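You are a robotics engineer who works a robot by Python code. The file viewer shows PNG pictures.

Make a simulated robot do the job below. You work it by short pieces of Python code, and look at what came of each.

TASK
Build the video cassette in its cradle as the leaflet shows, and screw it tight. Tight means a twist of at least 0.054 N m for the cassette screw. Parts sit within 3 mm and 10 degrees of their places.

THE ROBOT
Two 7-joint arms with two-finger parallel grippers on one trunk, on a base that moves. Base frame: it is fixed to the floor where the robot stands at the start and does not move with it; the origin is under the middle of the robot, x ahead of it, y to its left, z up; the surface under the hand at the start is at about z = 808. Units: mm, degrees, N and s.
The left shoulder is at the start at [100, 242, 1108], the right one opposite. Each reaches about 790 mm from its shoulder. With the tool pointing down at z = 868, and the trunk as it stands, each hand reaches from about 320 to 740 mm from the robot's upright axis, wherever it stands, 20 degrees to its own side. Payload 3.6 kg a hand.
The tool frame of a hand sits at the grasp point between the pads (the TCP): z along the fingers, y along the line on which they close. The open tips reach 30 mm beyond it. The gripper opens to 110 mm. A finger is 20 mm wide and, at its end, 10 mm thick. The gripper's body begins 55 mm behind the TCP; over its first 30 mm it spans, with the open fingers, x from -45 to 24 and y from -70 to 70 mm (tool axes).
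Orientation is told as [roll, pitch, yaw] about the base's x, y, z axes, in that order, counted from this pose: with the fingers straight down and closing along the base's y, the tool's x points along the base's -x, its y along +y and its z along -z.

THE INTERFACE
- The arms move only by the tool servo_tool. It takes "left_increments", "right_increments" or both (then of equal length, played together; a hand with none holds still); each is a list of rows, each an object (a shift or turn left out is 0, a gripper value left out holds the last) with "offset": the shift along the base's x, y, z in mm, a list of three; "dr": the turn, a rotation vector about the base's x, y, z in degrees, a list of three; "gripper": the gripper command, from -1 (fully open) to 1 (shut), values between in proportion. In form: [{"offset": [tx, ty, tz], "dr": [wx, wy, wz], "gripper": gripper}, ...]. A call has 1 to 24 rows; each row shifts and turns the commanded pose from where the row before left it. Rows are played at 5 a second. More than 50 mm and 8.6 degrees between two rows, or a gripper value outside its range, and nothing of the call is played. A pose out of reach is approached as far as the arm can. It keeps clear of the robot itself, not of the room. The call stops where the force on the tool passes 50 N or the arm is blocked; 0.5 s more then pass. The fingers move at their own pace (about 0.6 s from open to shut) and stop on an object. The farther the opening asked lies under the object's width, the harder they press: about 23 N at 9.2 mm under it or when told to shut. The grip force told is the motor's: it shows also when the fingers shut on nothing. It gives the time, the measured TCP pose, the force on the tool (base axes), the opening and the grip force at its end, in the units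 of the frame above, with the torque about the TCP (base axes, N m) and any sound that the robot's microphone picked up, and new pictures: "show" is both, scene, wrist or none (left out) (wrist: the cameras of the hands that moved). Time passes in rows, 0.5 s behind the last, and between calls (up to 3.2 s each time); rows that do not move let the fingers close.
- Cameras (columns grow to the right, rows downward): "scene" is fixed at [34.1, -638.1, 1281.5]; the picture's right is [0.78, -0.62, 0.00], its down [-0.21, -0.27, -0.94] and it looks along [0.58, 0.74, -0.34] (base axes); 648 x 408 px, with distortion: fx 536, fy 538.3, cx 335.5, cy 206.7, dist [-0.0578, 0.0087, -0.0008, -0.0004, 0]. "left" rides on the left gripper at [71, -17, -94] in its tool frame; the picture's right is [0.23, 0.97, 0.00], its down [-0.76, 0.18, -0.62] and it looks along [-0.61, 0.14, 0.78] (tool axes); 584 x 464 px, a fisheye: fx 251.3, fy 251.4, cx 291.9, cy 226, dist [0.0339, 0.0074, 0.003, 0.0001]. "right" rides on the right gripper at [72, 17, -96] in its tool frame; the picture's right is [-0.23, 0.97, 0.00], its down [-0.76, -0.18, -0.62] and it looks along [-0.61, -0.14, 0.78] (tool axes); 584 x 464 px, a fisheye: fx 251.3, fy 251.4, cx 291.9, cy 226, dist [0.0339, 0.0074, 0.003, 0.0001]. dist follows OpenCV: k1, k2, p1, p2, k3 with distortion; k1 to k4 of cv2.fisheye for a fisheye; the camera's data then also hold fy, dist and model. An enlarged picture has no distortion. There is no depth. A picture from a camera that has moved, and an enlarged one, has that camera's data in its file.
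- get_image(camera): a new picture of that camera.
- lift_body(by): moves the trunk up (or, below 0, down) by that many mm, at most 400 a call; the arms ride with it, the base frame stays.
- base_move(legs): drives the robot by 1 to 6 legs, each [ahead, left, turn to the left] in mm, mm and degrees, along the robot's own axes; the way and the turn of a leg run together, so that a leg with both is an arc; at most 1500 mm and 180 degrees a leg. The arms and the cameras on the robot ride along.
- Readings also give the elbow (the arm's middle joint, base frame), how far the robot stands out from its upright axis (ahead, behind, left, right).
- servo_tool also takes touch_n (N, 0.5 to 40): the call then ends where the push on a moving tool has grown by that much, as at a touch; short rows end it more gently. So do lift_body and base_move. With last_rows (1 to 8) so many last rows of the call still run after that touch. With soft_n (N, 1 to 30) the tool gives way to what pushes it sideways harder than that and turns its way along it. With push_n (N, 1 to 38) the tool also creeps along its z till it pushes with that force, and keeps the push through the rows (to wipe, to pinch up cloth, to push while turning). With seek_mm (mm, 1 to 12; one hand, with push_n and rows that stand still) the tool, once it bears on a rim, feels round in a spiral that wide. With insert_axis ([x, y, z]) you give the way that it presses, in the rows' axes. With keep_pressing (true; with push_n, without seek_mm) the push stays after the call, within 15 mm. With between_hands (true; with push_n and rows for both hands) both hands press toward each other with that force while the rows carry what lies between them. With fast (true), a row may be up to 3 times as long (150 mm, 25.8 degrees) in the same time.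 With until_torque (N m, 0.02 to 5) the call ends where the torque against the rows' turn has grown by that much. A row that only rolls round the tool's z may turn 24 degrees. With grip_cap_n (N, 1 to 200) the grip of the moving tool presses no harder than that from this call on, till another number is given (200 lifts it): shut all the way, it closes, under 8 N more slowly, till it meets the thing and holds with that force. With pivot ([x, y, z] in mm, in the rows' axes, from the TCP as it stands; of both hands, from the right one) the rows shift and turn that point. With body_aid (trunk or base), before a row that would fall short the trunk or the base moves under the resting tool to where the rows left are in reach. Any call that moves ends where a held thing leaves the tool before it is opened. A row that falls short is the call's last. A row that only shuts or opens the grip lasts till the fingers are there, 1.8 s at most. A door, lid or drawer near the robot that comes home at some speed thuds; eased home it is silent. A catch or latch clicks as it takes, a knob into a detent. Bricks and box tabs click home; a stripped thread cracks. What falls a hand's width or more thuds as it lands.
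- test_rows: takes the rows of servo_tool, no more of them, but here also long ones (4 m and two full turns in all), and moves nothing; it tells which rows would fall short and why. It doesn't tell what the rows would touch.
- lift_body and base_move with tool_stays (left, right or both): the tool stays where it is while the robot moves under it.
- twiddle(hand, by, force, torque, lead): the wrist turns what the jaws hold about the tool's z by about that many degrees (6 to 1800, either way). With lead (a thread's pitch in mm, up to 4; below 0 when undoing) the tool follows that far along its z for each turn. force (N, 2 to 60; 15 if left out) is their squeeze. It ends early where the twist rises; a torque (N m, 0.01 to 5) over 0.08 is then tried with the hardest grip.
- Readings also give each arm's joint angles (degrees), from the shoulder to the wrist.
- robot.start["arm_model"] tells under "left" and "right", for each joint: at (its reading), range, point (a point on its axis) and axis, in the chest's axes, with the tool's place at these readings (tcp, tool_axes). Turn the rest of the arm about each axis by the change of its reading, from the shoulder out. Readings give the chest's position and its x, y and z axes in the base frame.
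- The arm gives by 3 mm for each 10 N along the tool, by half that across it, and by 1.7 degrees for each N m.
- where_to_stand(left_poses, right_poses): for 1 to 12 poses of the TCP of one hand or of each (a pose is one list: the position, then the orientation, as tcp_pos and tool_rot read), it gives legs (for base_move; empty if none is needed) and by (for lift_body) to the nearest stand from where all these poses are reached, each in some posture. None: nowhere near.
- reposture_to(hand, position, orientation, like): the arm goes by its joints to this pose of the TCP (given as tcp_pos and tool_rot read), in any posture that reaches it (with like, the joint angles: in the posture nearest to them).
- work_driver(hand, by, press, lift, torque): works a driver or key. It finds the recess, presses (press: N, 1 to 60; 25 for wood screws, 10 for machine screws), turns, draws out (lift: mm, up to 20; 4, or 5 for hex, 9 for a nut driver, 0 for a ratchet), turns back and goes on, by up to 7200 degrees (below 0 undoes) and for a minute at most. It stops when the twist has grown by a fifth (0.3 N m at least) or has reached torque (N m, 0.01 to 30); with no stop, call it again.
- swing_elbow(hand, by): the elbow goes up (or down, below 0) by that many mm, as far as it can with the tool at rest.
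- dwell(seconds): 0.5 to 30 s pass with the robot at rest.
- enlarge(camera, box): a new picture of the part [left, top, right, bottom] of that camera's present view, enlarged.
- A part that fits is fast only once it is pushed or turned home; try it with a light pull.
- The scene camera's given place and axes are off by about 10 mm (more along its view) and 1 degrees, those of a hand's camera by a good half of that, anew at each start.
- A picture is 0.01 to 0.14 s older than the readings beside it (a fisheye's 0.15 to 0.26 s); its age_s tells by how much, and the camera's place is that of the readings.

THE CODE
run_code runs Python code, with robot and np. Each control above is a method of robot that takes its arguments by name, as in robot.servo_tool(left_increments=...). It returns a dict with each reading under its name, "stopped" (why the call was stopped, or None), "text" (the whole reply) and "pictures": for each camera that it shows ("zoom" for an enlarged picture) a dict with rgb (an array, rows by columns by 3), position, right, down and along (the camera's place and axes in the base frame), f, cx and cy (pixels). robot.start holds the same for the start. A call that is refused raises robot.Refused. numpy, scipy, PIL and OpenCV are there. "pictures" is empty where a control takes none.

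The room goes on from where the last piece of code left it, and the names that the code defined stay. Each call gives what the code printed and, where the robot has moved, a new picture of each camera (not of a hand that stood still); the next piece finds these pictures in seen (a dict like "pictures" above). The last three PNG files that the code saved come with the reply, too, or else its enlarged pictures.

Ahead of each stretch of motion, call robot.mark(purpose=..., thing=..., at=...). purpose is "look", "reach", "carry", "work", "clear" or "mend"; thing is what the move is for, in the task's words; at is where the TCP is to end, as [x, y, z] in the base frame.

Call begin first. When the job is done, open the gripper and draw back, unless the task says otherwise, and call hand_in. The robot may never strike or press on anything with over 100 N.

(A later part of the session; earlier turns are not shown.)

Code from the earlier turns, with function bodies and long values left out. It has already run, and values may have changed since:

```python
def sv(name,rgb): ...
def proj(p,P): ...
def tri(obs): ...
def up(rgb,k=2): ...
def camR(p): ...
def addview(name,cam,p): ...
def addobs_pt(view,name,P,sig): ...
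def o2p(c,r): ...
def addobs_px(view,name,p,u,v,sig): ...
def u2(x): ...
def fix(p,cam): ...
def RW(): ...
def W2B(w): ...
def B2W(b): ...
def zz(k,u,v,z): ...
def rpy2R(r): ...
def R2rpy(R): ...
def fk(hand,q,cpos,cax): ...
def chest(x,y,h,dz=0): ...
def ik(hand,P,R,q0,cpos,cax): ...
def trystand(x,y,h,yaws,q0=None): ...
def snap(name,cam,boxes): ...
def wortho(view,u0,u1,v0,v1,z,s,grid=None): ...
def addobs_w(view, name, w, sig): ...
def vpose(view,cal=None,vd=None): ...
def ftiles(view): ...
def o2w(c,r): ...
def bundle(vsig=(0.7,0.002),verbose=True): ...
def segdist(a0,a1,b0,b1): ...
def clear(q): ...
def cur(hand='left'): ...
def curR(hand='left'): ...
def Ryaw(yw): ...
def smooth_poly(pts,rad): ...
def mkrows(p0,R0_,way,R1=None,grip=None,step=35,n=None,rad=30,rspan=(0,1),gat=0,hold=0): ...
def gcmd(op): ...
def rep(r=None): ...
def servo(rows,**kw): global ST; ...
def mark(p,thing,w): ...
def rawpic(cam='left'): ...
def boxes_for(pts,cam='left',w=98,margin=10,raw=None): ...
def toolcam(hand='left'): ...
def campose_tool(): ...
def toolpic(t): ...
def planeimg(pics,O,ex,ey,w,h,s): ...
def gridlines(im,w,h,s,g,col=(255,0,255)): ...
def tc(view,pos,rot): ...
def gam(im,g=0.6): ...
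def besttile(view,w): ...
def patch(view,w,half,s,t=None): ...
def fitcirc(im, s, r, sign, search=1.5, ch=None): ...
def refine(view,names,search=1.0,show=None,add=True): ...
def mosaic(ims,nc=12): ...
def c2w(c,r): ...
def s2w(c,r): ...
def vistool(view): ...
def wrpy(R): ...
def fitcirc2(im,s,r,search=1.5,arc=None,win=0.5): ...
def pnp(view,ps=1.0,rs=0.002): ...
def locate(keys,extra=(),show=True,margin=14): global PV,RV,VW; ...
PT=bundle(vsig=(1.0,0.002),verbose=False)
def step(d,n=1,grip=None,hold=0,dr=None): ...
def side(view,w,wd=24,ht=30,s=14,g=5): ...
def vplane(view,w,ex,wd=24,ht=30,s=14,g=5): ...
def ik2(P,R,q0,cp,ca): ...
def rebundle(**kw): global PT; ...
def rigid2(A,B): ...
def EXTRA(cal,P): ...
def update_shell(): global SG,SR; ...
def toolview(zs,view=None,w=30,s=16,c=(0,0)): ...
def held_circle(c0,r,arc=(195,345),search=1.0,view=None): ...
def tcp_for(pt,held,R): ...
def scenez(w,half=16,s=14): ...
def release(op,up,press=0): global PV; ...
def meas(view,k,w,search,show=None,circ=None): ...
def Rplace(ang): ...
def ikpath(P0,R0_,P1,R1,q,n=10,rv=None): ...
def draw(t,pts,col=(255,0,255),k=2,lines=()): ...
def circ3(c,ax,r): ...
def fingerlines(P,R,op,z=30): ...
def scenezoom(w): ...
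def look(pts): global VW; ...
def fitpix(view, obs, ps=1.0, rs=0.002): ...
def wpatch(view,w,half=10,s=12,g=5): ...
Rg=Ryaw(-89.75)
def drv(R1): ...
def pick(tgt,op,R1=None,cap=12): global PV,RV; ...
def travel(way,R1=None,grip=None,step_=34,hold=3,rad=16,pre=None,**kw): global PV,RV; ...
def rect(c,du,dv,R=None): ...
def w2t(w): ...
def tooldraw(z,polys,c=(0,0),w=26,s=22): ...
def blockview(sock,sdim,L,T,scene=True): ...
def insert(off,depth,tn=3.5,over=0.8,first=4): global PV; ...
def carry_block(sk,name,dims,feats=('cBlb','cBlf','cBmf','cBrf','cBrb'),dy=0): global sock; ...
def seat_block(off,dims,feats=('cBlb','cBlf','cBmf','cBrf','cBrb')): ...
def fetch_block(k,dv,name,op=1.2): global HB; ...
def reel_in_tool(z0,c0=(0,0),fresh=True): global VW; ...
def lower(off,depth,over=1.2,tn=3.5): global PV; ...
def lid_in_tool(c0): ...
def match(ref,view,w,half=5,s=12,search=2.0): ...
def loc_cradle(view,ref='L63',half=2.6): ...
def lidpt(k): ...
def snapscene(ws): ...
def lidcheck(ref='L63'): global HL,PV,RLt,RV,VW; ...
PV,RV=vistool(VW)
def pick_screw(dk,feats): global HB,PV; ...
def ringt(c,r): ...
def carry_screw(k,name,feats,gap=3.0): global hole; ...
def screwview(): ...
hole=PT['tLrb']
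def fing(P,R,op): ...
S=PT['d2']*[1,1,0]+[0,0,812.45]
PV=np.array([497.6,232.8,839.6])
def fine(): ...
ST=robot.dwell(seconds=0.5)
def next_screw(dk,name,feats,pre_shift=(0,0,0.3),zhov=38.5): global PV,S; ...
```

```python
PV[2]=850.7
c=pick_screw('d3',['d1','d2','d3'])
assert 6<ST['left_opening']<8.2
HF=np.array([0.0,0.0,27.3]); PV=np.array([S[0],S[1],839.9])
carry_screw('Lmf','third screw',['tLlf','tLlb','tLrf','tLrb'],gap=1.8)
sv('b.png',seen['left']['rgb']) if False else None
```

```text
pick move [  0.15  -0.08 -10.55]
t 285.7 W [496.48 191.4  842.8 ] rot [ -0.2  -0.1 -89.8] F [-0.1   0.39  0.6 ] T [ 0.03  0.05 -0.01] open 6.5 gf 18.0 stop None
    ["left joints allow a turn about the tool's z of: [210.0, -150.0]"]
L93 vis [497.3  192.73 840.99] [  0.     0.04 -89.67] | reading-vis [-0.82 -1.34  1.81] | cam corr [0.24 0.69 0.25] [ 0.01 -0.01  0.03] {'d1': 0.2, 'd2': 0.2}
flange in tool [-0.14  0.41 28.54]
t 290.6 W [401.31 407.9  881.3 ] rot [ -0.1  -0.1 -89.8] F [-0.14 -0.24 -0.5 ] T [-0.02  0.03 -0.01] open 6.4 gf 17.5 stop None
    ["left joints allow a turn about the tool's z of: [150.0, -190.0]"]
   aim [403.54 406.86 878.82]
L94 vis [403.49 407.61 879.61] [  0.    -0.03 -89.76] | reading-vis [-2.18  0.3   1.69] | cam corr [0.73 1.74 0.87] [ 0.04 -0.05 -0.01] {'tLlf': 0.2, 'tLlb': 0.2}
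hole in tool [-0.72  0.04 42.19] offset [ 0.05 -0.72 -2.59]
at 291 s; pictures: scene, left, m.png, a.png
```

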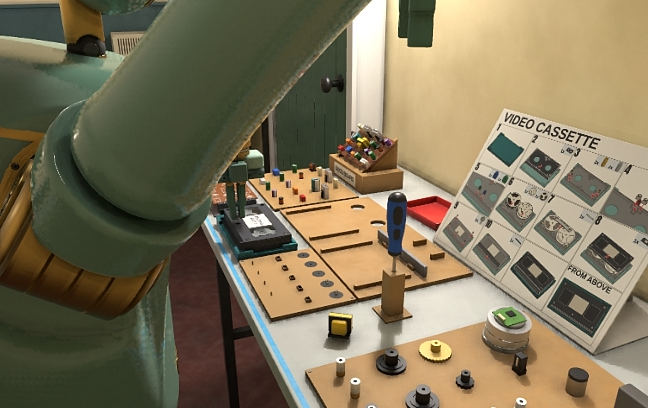

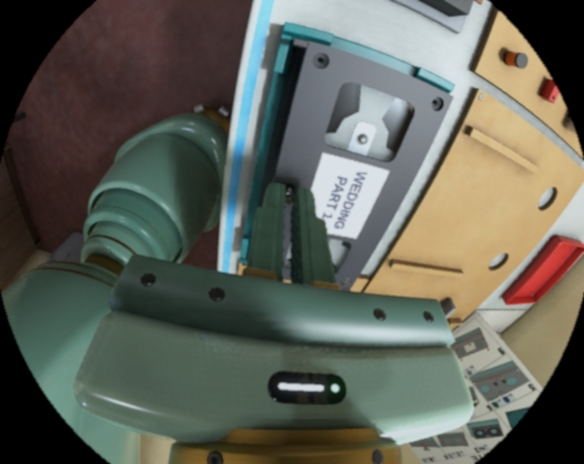

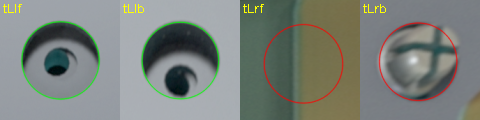

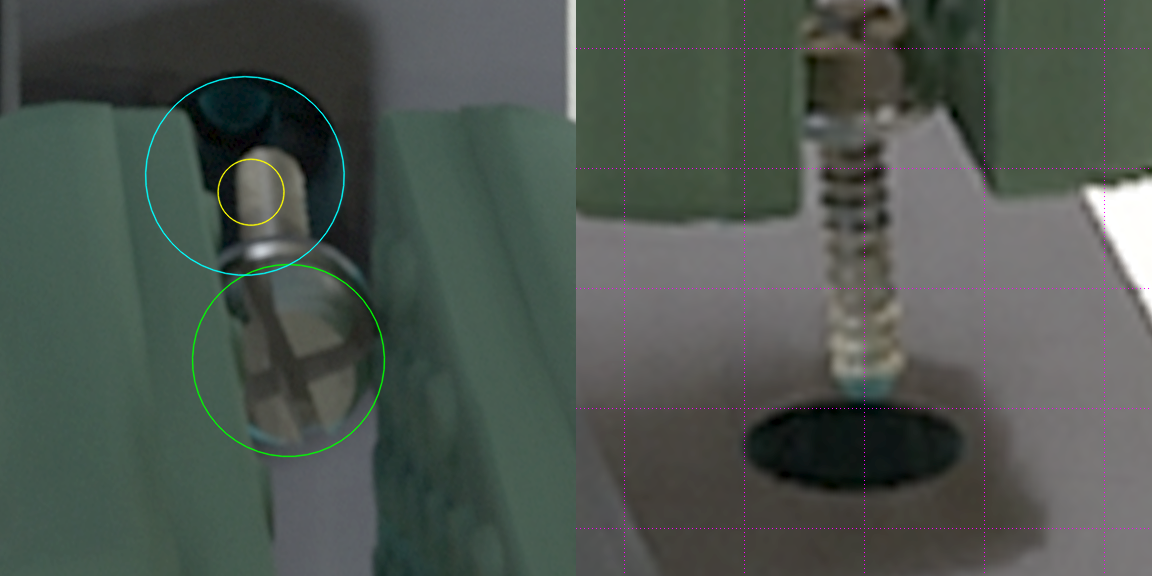

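```python
HF=np.array([0.1,0.0,28.4])
servo(step([-0.6,-0.9,-1.5],1)+step([0,0,-2.9],2,hold=4),touch_n=3)
locate(['tLlf','tLlb'],extra=[hole,hole+[0,0,10]],show=False)
fine()
```

```text
t 292.2 W [402.12 405.64 876.3 ] rot [ -0.1  -0.1 -89.8] F [ 0.05  0.22 -0.1 ] T [0.01 0.   0.01] open 6.4 gf 18.0 stop None
    ["left joints allow a turn about the tool's z of: [150.0, -190.0]"]
L95 vis [402.76 406.25 876.19] [  0.01  -0.13 -89.73] | reading-vis [-0.65 -0.61  0.11] | cam corr [-0.57  1.01  0.43] [ 0.03 -0.   -0.04] {'tLlf': 0.2, 'tLlb': 0.2}
hole in tool [ 0.7   0.77 38.77]
at 292 s; pictures: scene, left, a.png
```

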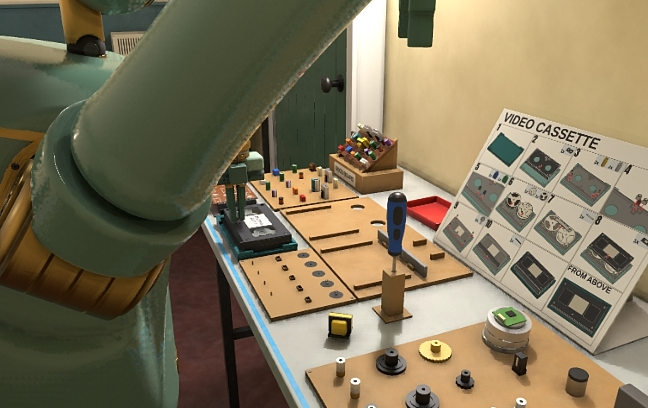

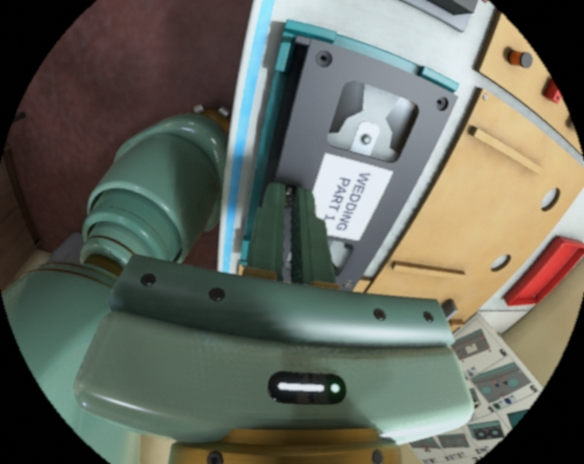

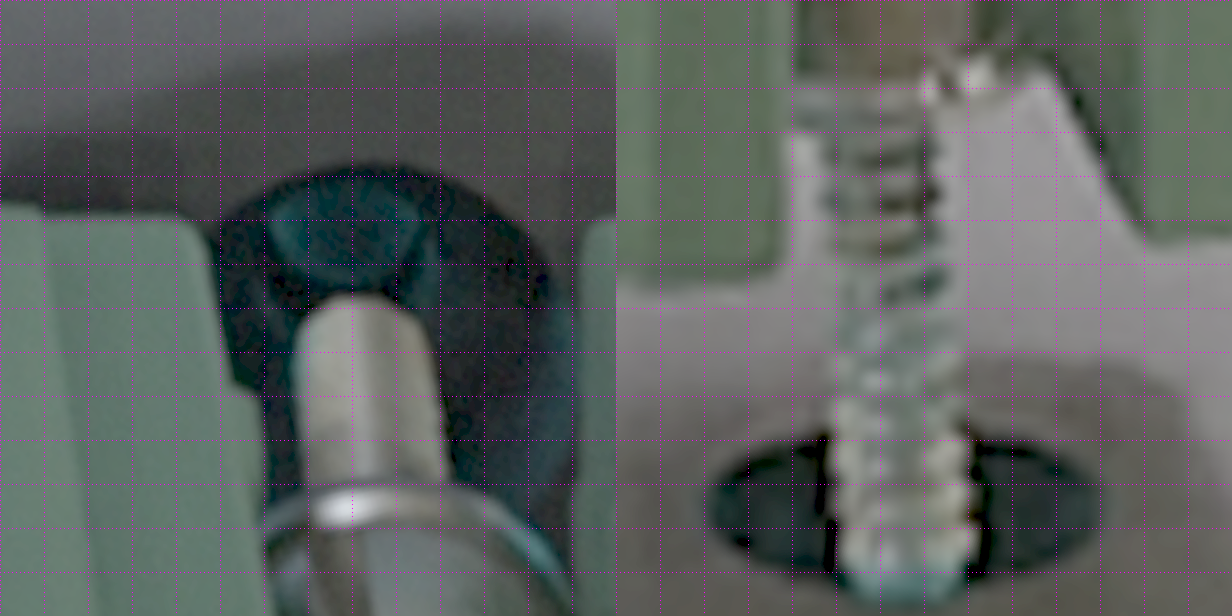

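```python
servo(step([0,0.15,-1.2],1)+step([0,0,-4.0],3)+step([0.3,0.1,-2.2],2,hold=2),touch_n=3.5)
if ST['stopped']: ST=robot.dwell(seconds=0.5); rep()
locate(['tLlf','tLlb'],extra=[hole,hole+[0,0,10]],show=False)
fine()
```

```text
t 293.4 W [402.32 404.86 873.2 ] rot [ -0.1  -0.1 -89.8] F [-0.01  0.82 -0.7 ] T [-0.01  0.01  0.  ] open 6.4 gf 17.9 stop stopped in row 4 (left hand): the force on the tool changed by as much as was asked; the commanded pose now lies on the row's line, as far along as the tool got
    ["left joints allow a turn about the tool's z of: [150.0, -190.0]", "stopped in row 4 (left hand): the force on the tool changed by as much as was asked; the commanded pose now lies on the row's line, as far along as the tool got"]
t 294.0 W [402.39 404.99 873.2 ] rot [  0.   -0.1 -89.8] F [-0.8  -0.11  0.3 ] T [-0.01  0.03  0.02] open 6.4 gf 18.1 stop None
L96 vis [403.38 406.58 873.55] [ -0.02   0.04 -89.61] | reading-vis [-0.98 -1.59 -0.35] | cam corr [0.81 1.15 0.61] [ 0.02 -0.04  0.02] {'tLlf': 0.0, 'tLlb': 0.1}
hole in tool [ 0.26  0.18 36.13]
at 294 s; pictures: scene, a.png
```

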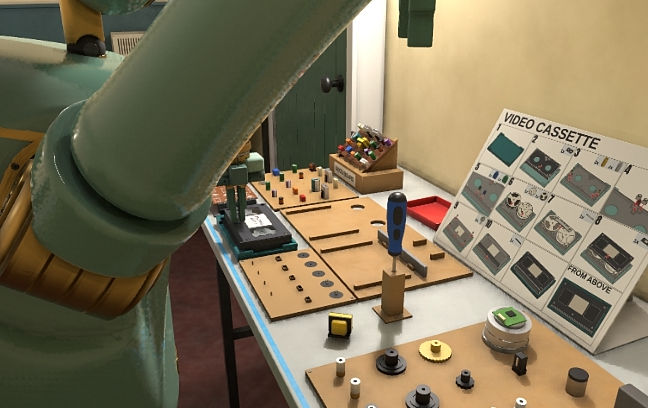

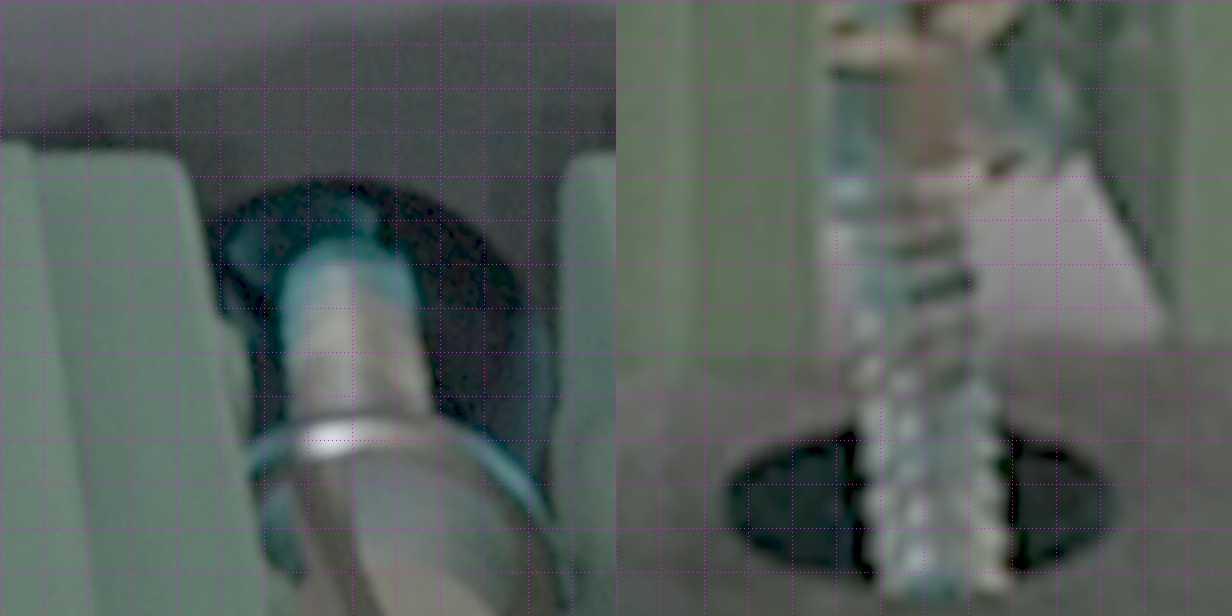

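```python
servo(step([-0.55,0,0.3],1,hold=3))
locate(['tLlf','tLlb'],extra=[hole,hole+[0,0,10]],show=False)
fine()
```

```text
t 294.8 W [401.01 405.14 874.2 ] rot [  0.    0.  -89.7] F [-0.63  0.04 -0.4 ] T [ 0.01 -0.01 -0.01] open 6.4 gf 18.1 stop None
    ["left joints allow a turn about the tool's z of: [150.0, -190.0]"]
L97 vis [402.41 406.25 874.37] [ -0.03  -0.05 -89.6 ] | reading-vis [-1.4  -1.11 -0.17] | cam corr [ 0.4   2.03 -1.07] [ 0.05 -0.    0.05] {'tLlf': 0.2, 'tLlb': 0.3}
hole in tool [ 0.64  1.16 36.95]
at 295 s; pictures: scene, a.png
```

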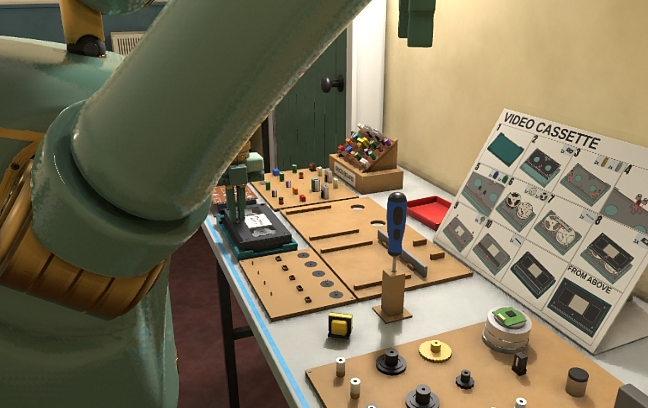

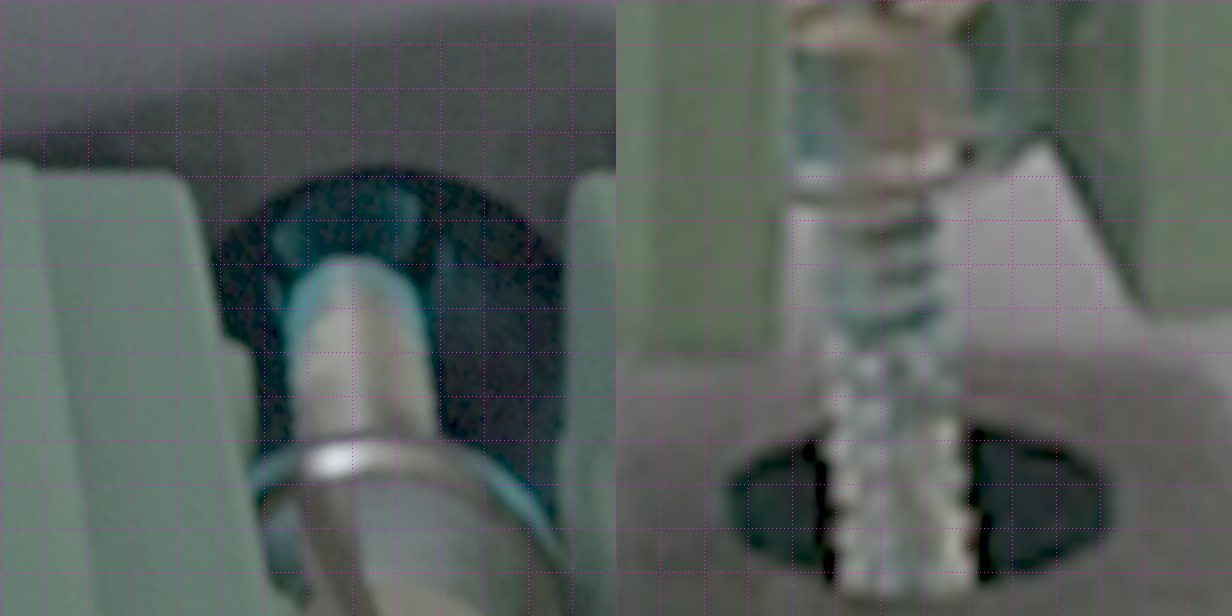

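```python
servo(step([0,0,-2.6],3)+step([0.3,0.1,-3.0],2,hold=2),touch_n=3.5)
if ST['stopped']: ST=robot.dwell(seconds=0.5); rep()
locate(['tLlf','tLlb'],extra=[hole,hole+[0,0,10]],show=False)
fine()
```

```text
t 296.4 W [401.08 405.26 870.  ] rot [ -0.1   0.  -89.7] F [0.1  0.03 1.1 ] T [ 0.01  0.01 -0.02] open 6.4 gf 17.3 stop None
    ["left joints allow a turn about the tool's z of: [150.0, -190.0]"]
L98 vis [402.87 406.74 868.57] [ -0.02   0.01 -89.63] | reading-vis [-1.79 -1.48  1.43] | cam corr [-0.25  1.32 -1.11] [0.04 0.02 0.01] {'tLlf': 0.1, 'tLlb': 0.2}
hole in tool [ 0.11  0.68 31.16]
at 296 s; pictures: scene, left, a.png
```

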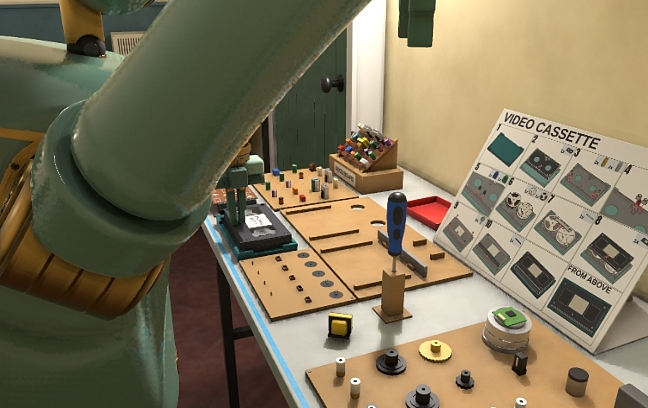

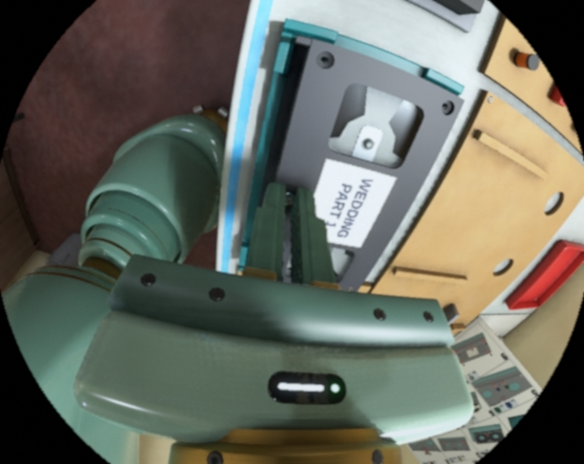

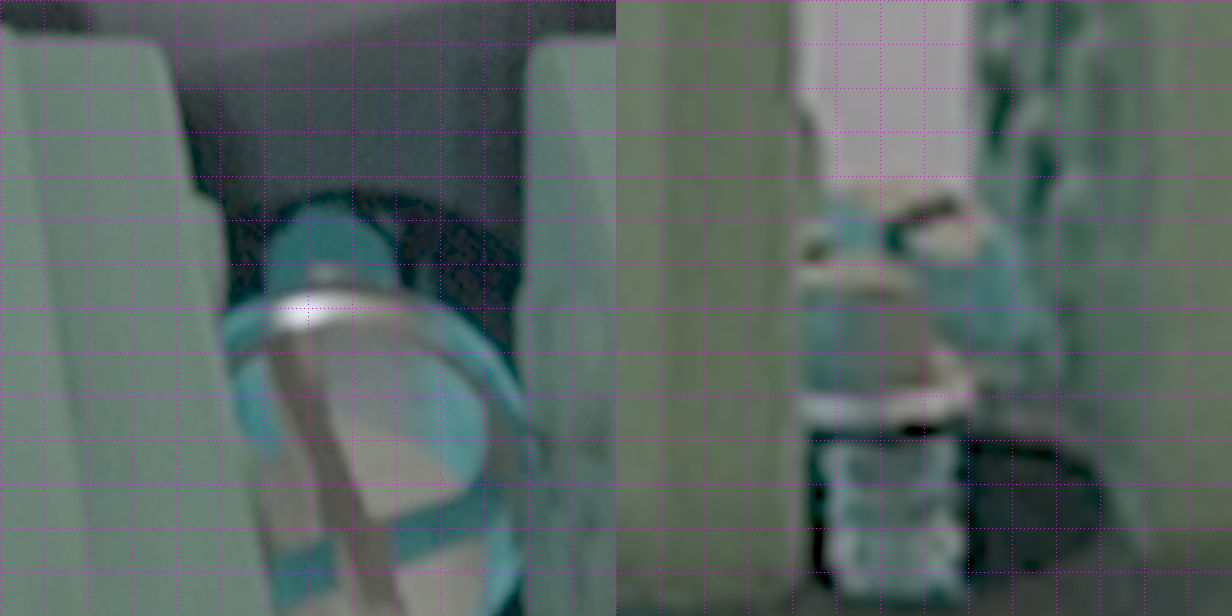

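```python
next_screw('d4','fourth screw',['d2','d3','d4','d5'],pre_shift=(0.3,0,0.2))
```

```text
t 297.3 W [402.63 405.67 867.7 ] rot [ -0.2  -0.1 -89.8] F [-0.85  0.08  0.4 ] T [-0.   -0.02 -0.01] open 14.4 gf 0.0 stop None
    ["left joints allow a turn about the tool's z of: [150.0, -190.0]"]
t 301.4 W [497.53 150.9  851.6 ] rot [ -0.2  -0.1 -89.8] F [ 0.15 -0.17  0.  ] T [ 0.01  0.02 -0.01] open 14.4 gf 0.0 stop None
    ["left joints allow a turn about the tool's z of: [220.0, -150.0]"]
   aim [497.89 152.65 850.95]
L99 vis [497.73 152.05 851.01] [ -0.07  -0.02 -89.74] | reading-vis [-0.2  -1.15  0.59] | cam corr [-0.95  0.53  0.4 ] [ 0.01  0.03 -0.04] {'d2': 0.3, 'd3': 0.4, 'd4': 0.2, 'd5': 0.2}
flange in tool [ 0.61  0.21 38.56]
at 301 s; pictures: scene, left, a.png, b.png
```

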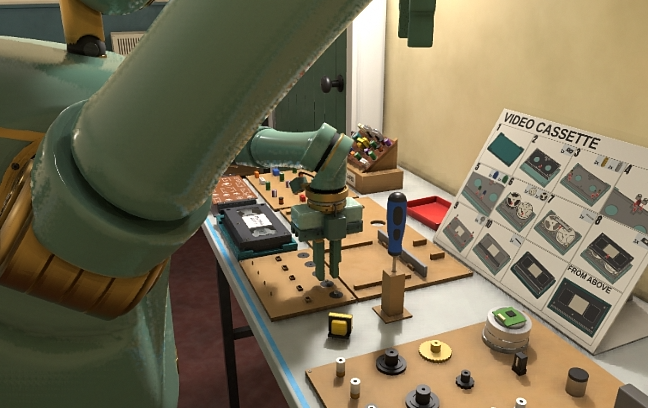

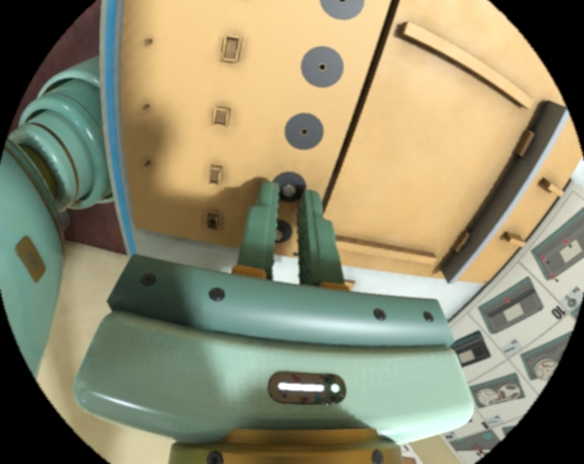

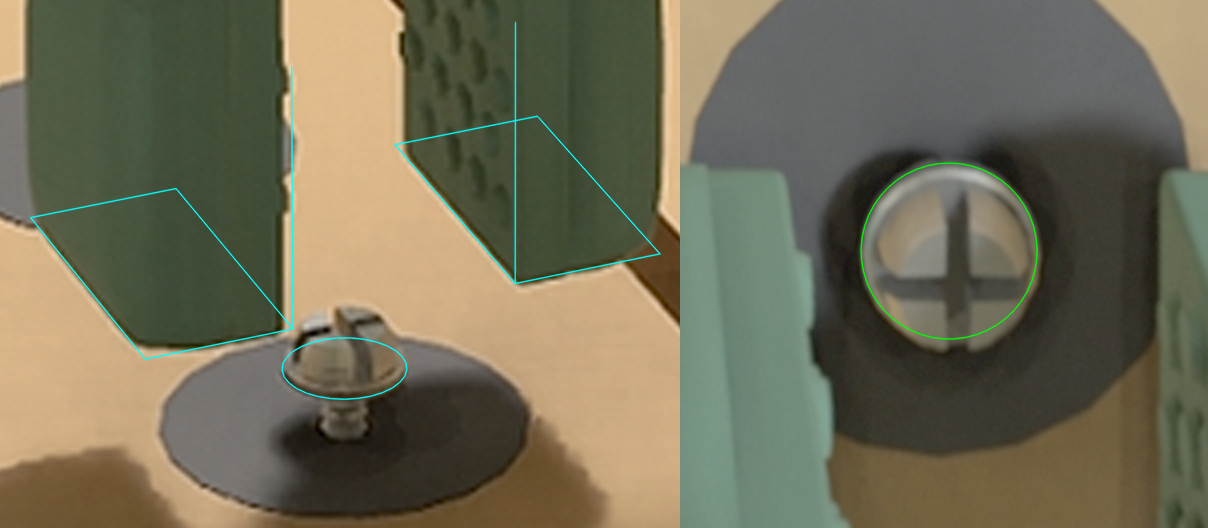

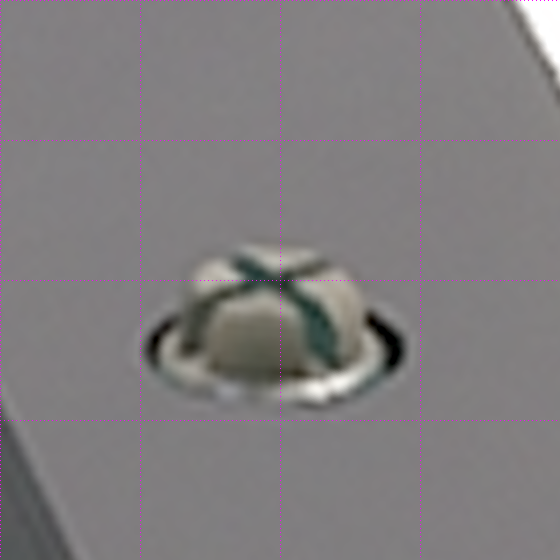

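```python
PV[2]=851.7
c=pick_screw('d4',['d2','d3','d4'])
assert 6<ST['left_opening']<8.2
HF=np.array([0.1,0.0,float(np.clip(c[2],26,28.5))]); PV=np.array([S[0],S[1],839.6])
carry_screw('Llf','fourth screw',['tLlb','bs3','tLlf'],gap=1.5)
```

```text
pick move [  0.16   0.6  -11.55]
t 303.5 W [497.66 151.56 838.6 ] rot [ -0.3   0.  -90.2] F [0.1  0.03 1.7 ] T [0.   0.02 0.  ] open 6.8 gf 8.7 stop None
    ["left joints allow a turn about the tool's z of: [220.0, -150.0]"]
L100 vis [498.25 152.01 839.12] [ -0.2   -0.01 -90.07] | reading-vis [-0.59 -0.45 -0.52] | cam corr [ 0.18 -0.16  0.07] [-0.01 -0.   -0.01] {'d2': 0.1, 'd3': 0.0}
flange in tool [ 0.64 -0.27 26.67]
t 308.4 W [400.89 490.37 877.5 ] rot [  0.2  -0.1 -89.7] F [0.53 0.35 0.  ] T [0.01 0.01 0.01] open 6.8 gf 9.0 stop None
    ["left joints allow a turn about the tool's z of: [130.0, -220.0]"]
   aim [401.52 491.25 877.89]
L101 vis [402.99 490.02 874.75] [  0.29  -0.03 -89.68] | reading-vis [-2.1   0.35  2.75] | cam corr [ 2.53 -0.07 -1.48] [-0.07 -0.08 -0.14] {'tLlb': 1.5, 'bs3': 2.0}
hole in tool [ 1.36 -1.65 37.33] offset [-1.66  1.25  1.64]
at 308 s; pictures: scene, left, m.png, a.png
```

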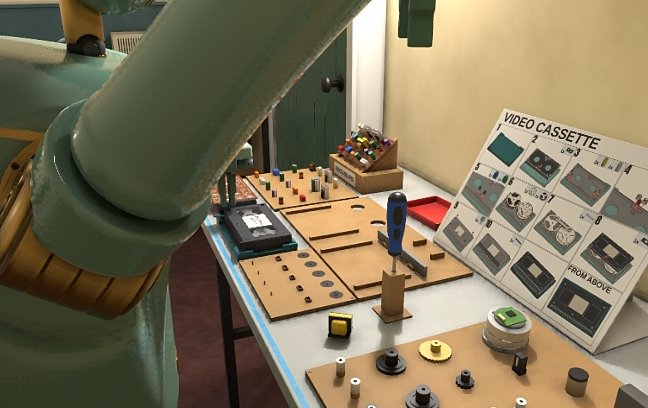

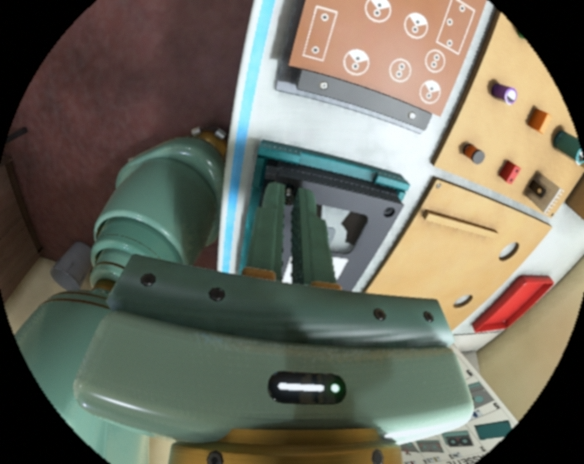

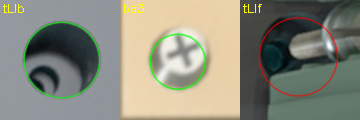

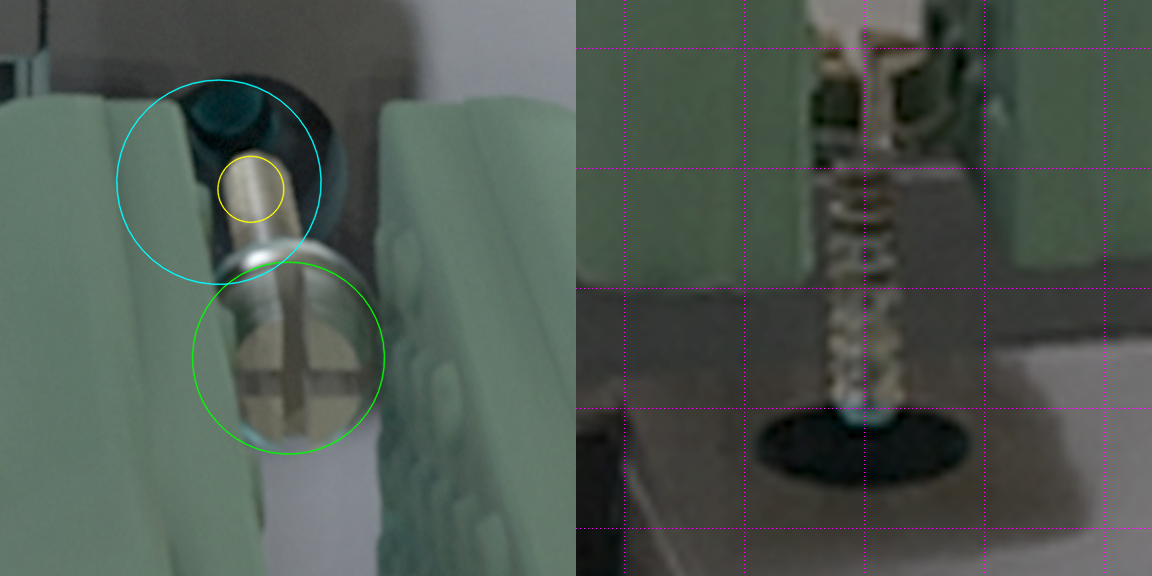

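```python
locate(['tLlb'],extra=[hole,hole+[0,0,10]],show=False)
HF=np.array([0.3,0.0,28.0])
servo(step([-0.2,-0.45,-1.3],1)+step([0,0,-2.2],1)+step([0,0,-5.4],4,hold=2),touch_n=3.0)
if ST['stopped']: ST=robot.dwell(seconds=0.5); rep()
locate(['tLlb'],extra=[hole,hole+[0,0,10]],show=False)
fine()
```

```text
L102 vis [401.86 490.86 876.5 ] [  0.24   0.03 -89.51] | reading-vis [-0.97 -0.49  1.  ] | cam corr [1.25 0.62 0.37] [ 0.   -0.04  0.03] {'tLlb': 0.1}
t 310.2 W [400.52 489.44 869.8 ] rot [  0.1  -0.1 -89.7] F [-1.28 -0.24  1.  ] T [ 0.03  0.04 -0.06] open 6.8 gf 8.4 stop stopped in row 6 (left hand): the force on the tool changed by as much as was asked; the commanded pose now lies on the row's line, as far along as the tool got
    ["left joints allow a turn about the tool's z of: [130.0, -220.0]", "stopped in row 6 (left hand): the force on the tool changed by as much as was asked; the commanded pose now lies on the row's line, as far along as the tool got"]
t 310.7 W [400.1  489.85 869.6 ] rot [  0.2  -0.1 -89.7] F [-0.21 -0.78 -0.3 ] T [ 0.02  0.01 -0.01] open 6.8 gf 8.9 stop None
L103 vis [402.19 491.   870.23] [  0.14   0.04 -89.58] | reading-vis [-2.09 -1.15 -0.63] | cam corr [1.24 1.01 0.14] [ 0.02 -0.04  0.04] {'tLlb': 0.1}
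hole in tool [ 0.33 -0.74 32.81]
at 311 s; pictures: scene, left, a.png
```

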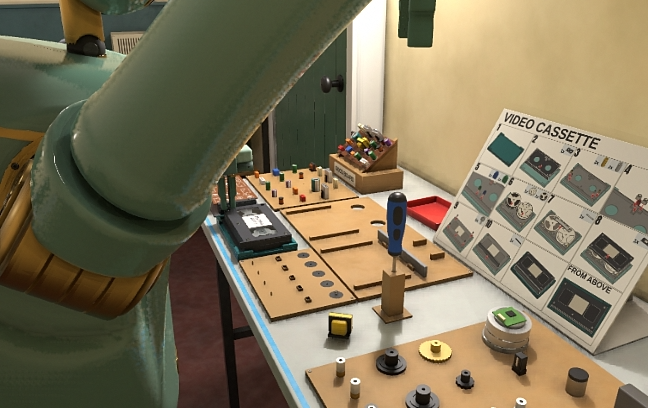

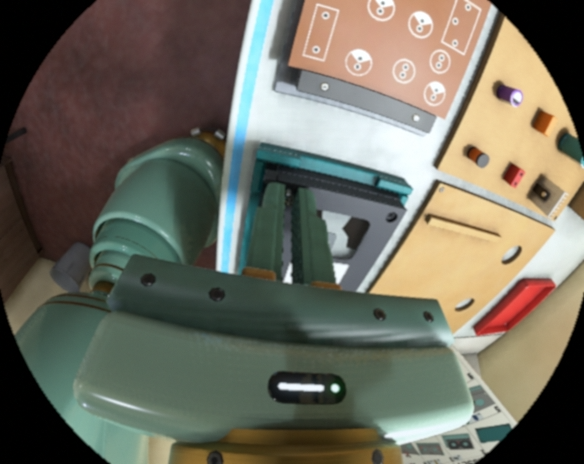

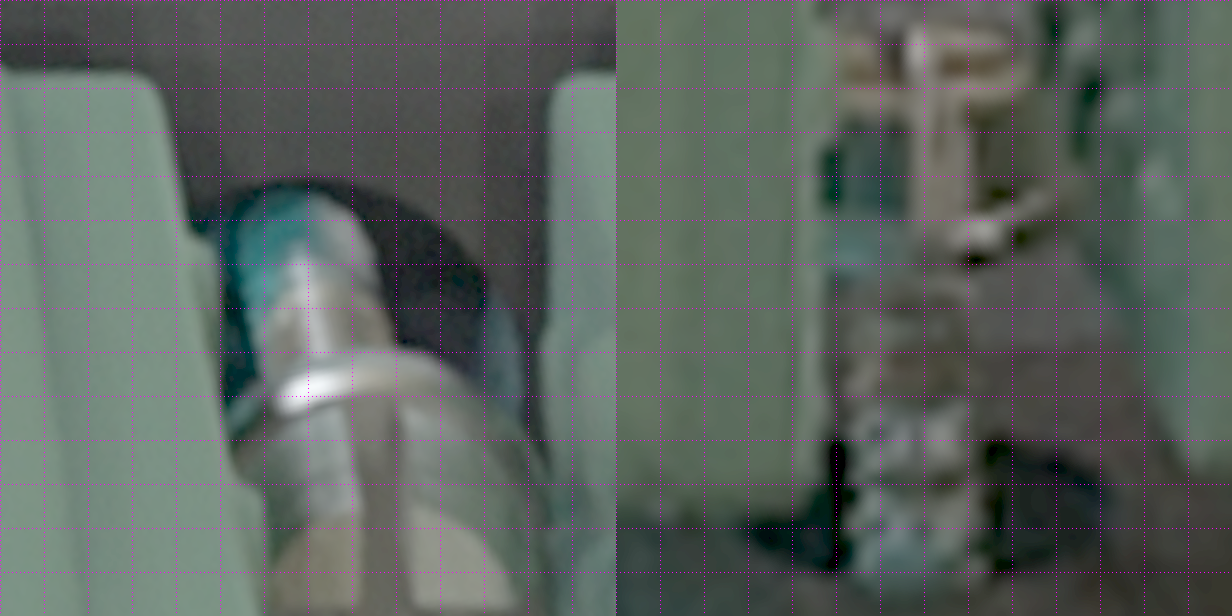

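```python
servo(step([0.05,-0.3,0.2],1,hold=1)+step([0,0,-2.6],3,hold=2),touch_n=3.5)
if ST['stopped']: ST=robot.dwell(seconds=0.5); rep()
locate(['tLlb'],extra=[hole,hole+[0,0,10]],show=False)
fine()
```

```text
t 312.2 W [400.66 489.27 869.4 ] rot [  0.2   0.  -89.7] F [-0.35  0.53  0.7 ] T [ 0.03 -0.04  0.  ] open 6.8 gf 8.9 stop stopped in row 5 (left hand): the force on the tool changed by as much as was asked; the commanded pose now lies on the row's line, as far along as the tool got
    ["left joints allow a turn about the tool's z of: [130.0, -220.0]", "stopped in row 5 (left hand): the force on the tool changed by as much as was asked; the commanded pose now lies on the row's line, as far along as the tool got"]
t 312.7 W [400.57 489.25 869.4 ] rot [  0.2  -0.1 -89.7] F [0.46 0.23 0.  ] T [0.01 0.   0.  ] open 6.8 gf 8.8 stop None
L104 vis [402.05 490.92 870.02] [  0.23   0.04 -89.59] | reading-vis [-1.49 -1.67 -0.62] | cam corr [ 0.95  1.76 -0.3 ] [ 0.05 -0.03  0.05] {'tLlb': 0.2}
hole in tool [ 0.42 -0.66 32.6 ]
at 313 s; pictures: scene, a.png
```

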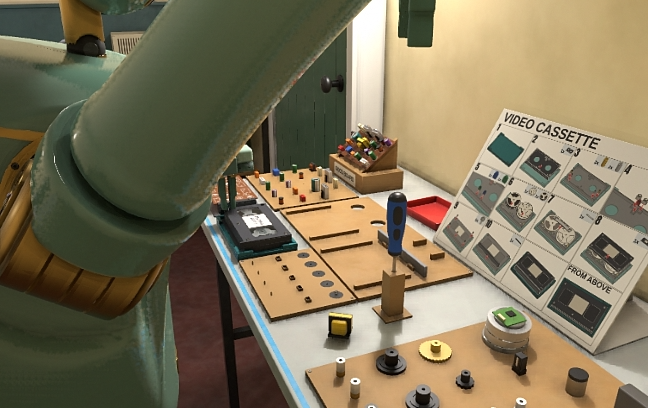

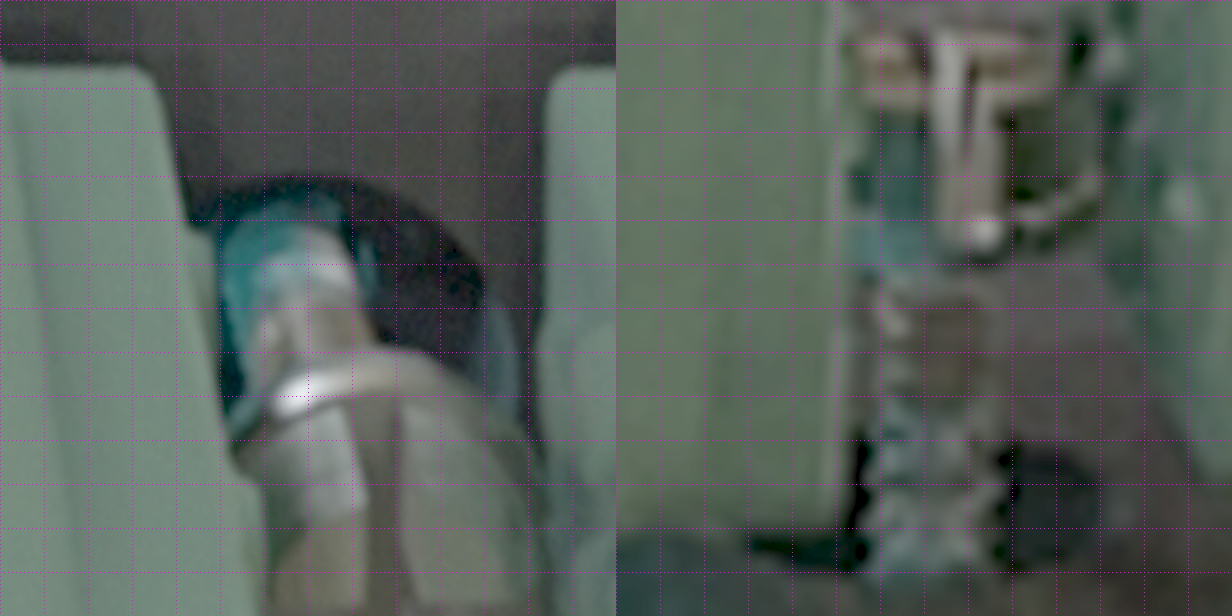

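```python
servo(step([0.1,0.6,0],4,hold=3),push_n=2.0)
ST=robot.dwell(seconds=0.5); rep()
locate(['tLlb'],extra=[hole,hole+[0,0,10]],show=False)
fine()
```

```text
t 314.3 W [400.7  490.32 868.6 ] rot [  0.1  -0.1 -89.7] F [0.48 0.54 0.1 ] T [0.02 0.01 0.04] open 6.8 gf 8.7 stop None
    ["left joints allow a turn about the tool's z of: [130.0, -220.0]"]
t 314.8 W [401.94 489.92 867.8 ] rot [  0.1   0.  -89.7] F [-0.6   1.08 -0.2 ] T [ 0.03 -0.01  0.01] open 6.8 gf 8.9 stop None
L105 vis [402.94 490.92 868.11] [  0.13   0.05 -89.59] | reading-vis [-1.   -0.99 -0.31] | cam corr [ 0.57  0.94 -0.16] [ 0.03 -0.02  0.03] {'tLlb': 0.1}
hole in tool [ 0.42 -1.49 30.69]
at 315 s; pictures: scene, a.png
```

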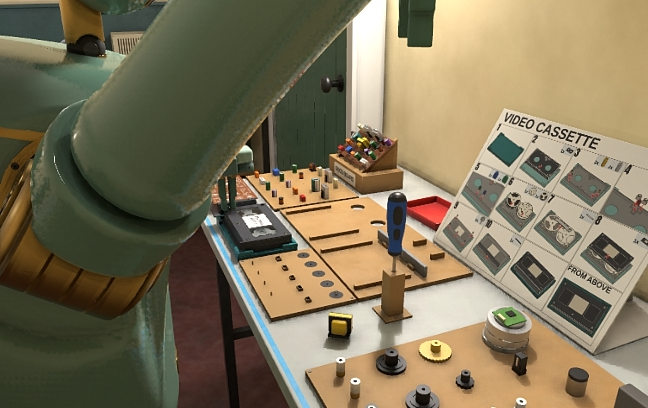

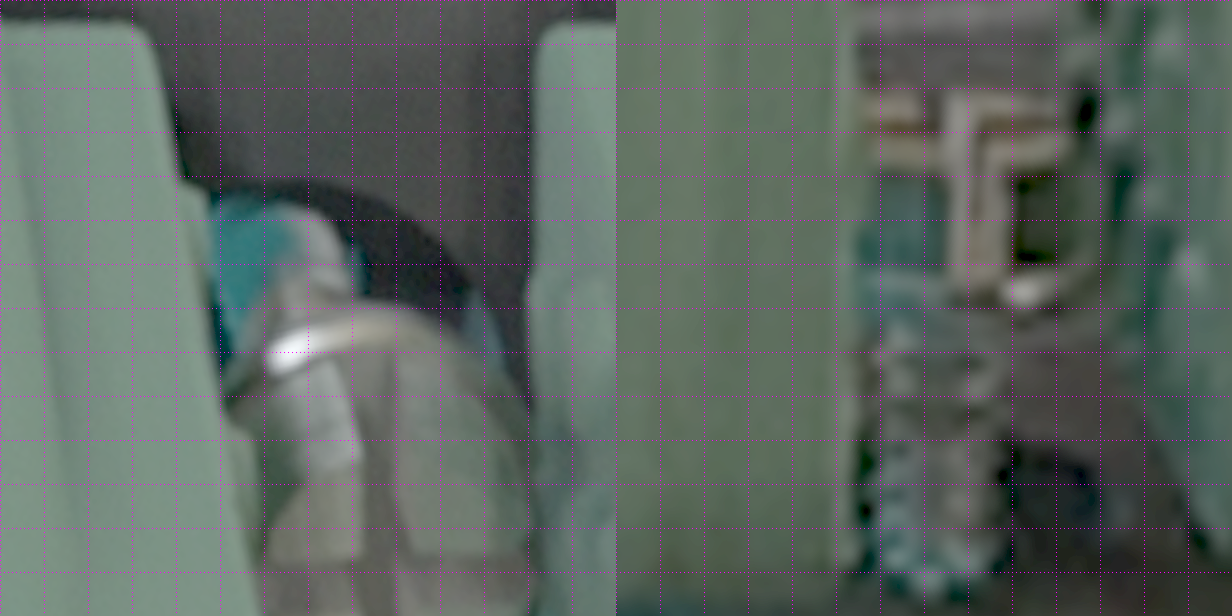

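```python
next_screw('d5','fifth screw',['d3','d4','d5'],pre_shift=(-1.0,0.2,0.0))
```

```text
t 315.7 W [399.42 489.67 869.5 ] rot [  0.1  -0.1 -89.8] F [ 0.4  -0.72  0.  ] T [0.01 0.01 0.02] open 15.4 gf 0.0 stop None
    ["left joints allow a turn about the tool's z of: [130.0, -220.0]"]
t 320.6 W [496.98 112.89 851.1 ] rot [  0.1  -0.1 -89.8] F [0.82 0.42 1.  ] T [0.   0.02 0.03] open 15.4 gf 0.0 stop None
    ["left joints allow a turn about the tool's z of: [220.0, -150.0]"]
   aim [498.03 112.68 850.95]
L106 vis [496.95 112.71 850.61] [  0.16   0.01 -89.66] | reading-vis [0.03 0.18 0.49] | cam corr [-1.2  -0.64 -0.33] [-0.    0.04 -0.03] {'d3': 0.1, 'd4': 0.2, 'd5': 0.2}
flange in tool [-0.04  0.97 38.17]
at 321 s; pictures: scene, left, a.png, b.png
```

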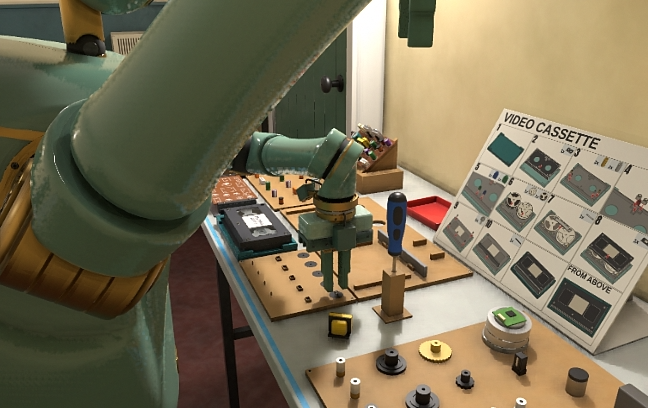

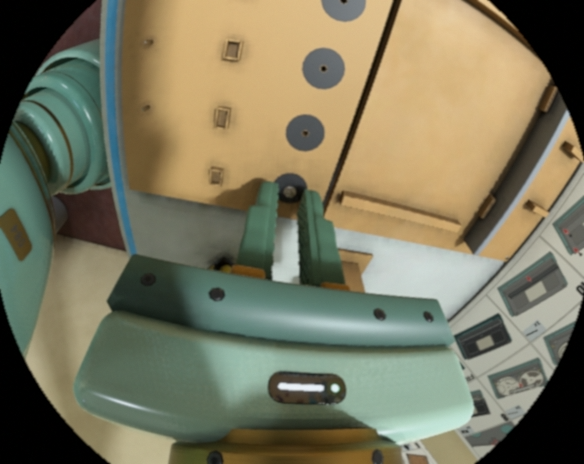

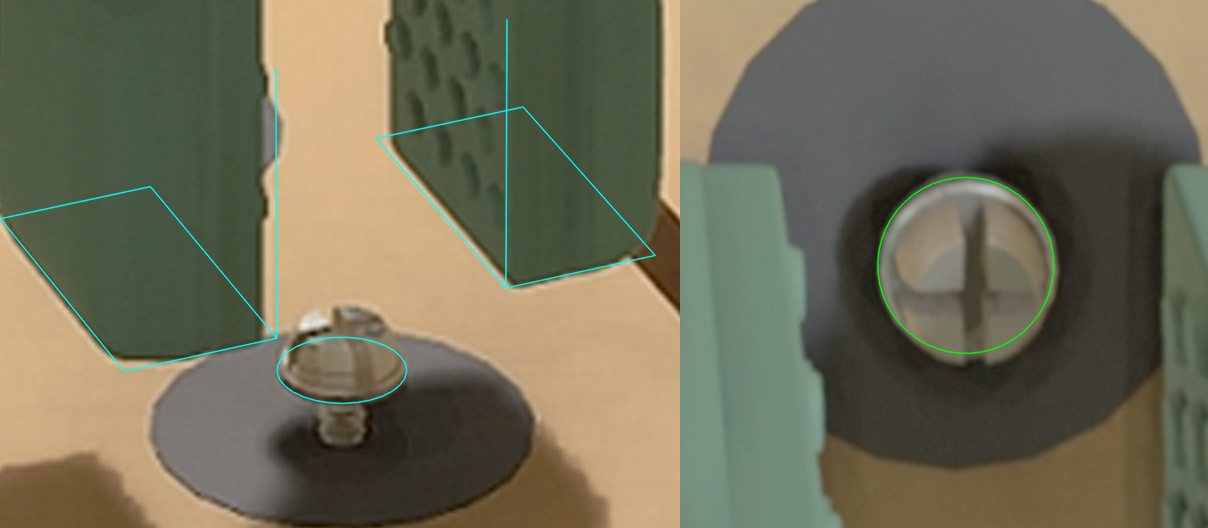

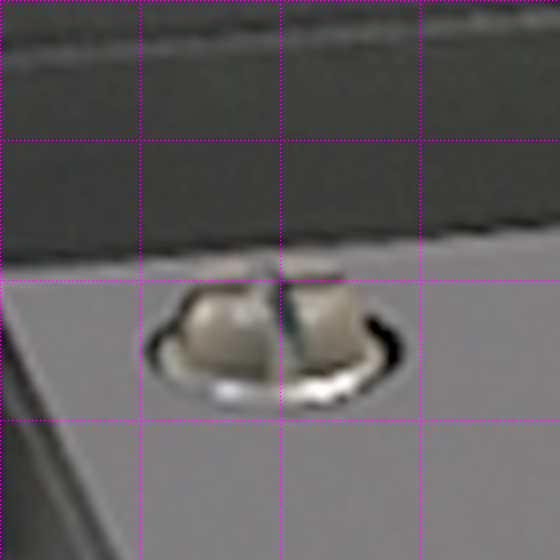

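```python
PV[2]=851.5
c=pick_screw('d5',['d3','d4','d5'])
assert 6<ST['left_opening']<8.2
HF=np.array([0.1,0.0,float(np.clip(c[2]+0.5,26,28.5))]); PV=np.array([S[0],S[1],839.6])
carry_screw('Llb','fifth screw',['tLlf','tLlb'],gap=1.5)
```

```text
pick move [  1.07  -0.03 -11.35]
t 322.9 W [498.55 110.51 841.6 ] rot [ -0.1   0.  -89.7] F [ 0.88 -0.18  0.  ] T [-0.    0.01  0.  ] open 6.7 gf 18.1 stop None
    ["left joints allow a turn about the tool's z of: [220.0, -150.0]"]
L107 vis [498.3  111.43 840.48] [  0.02   0.07 -89.63] | reading-vis [ 0.24 -0.92  1.12] | cam corr [ 0.42  0.36 -1.14] [ 0.02 -0.02 -0.05] {'d3': 0.5, 'd4': 0.5}
flange in tool [ 1.22 -0.28 28.03]
t 327.8 W [478.38 491.22 879.8 ] rot [ -0.1   0.  -89.7] F [ 1.19  0.21 -0.5 ] T [ 0.03  0.01 -0.02] open 6.7 gf 18.3 stop None
    ["left joints allow a turn about the tool's z of: [130.0, -210.0]"]
   aim [478.52 491.72 879.72]
L108 vis [478.94 491.3  878.58] [  0.02   0.02 -89.49] | reading-vis [-0.56 -0.08  1.22] | cam corr [0. 0. 0.] [0. 0. 0.] {}
hole in tool [ 0.5  -0.42 41.16] offset [-0.43  0.4  -0.36]
at 328 s; pictures: scene, left, m.png, a.png
```

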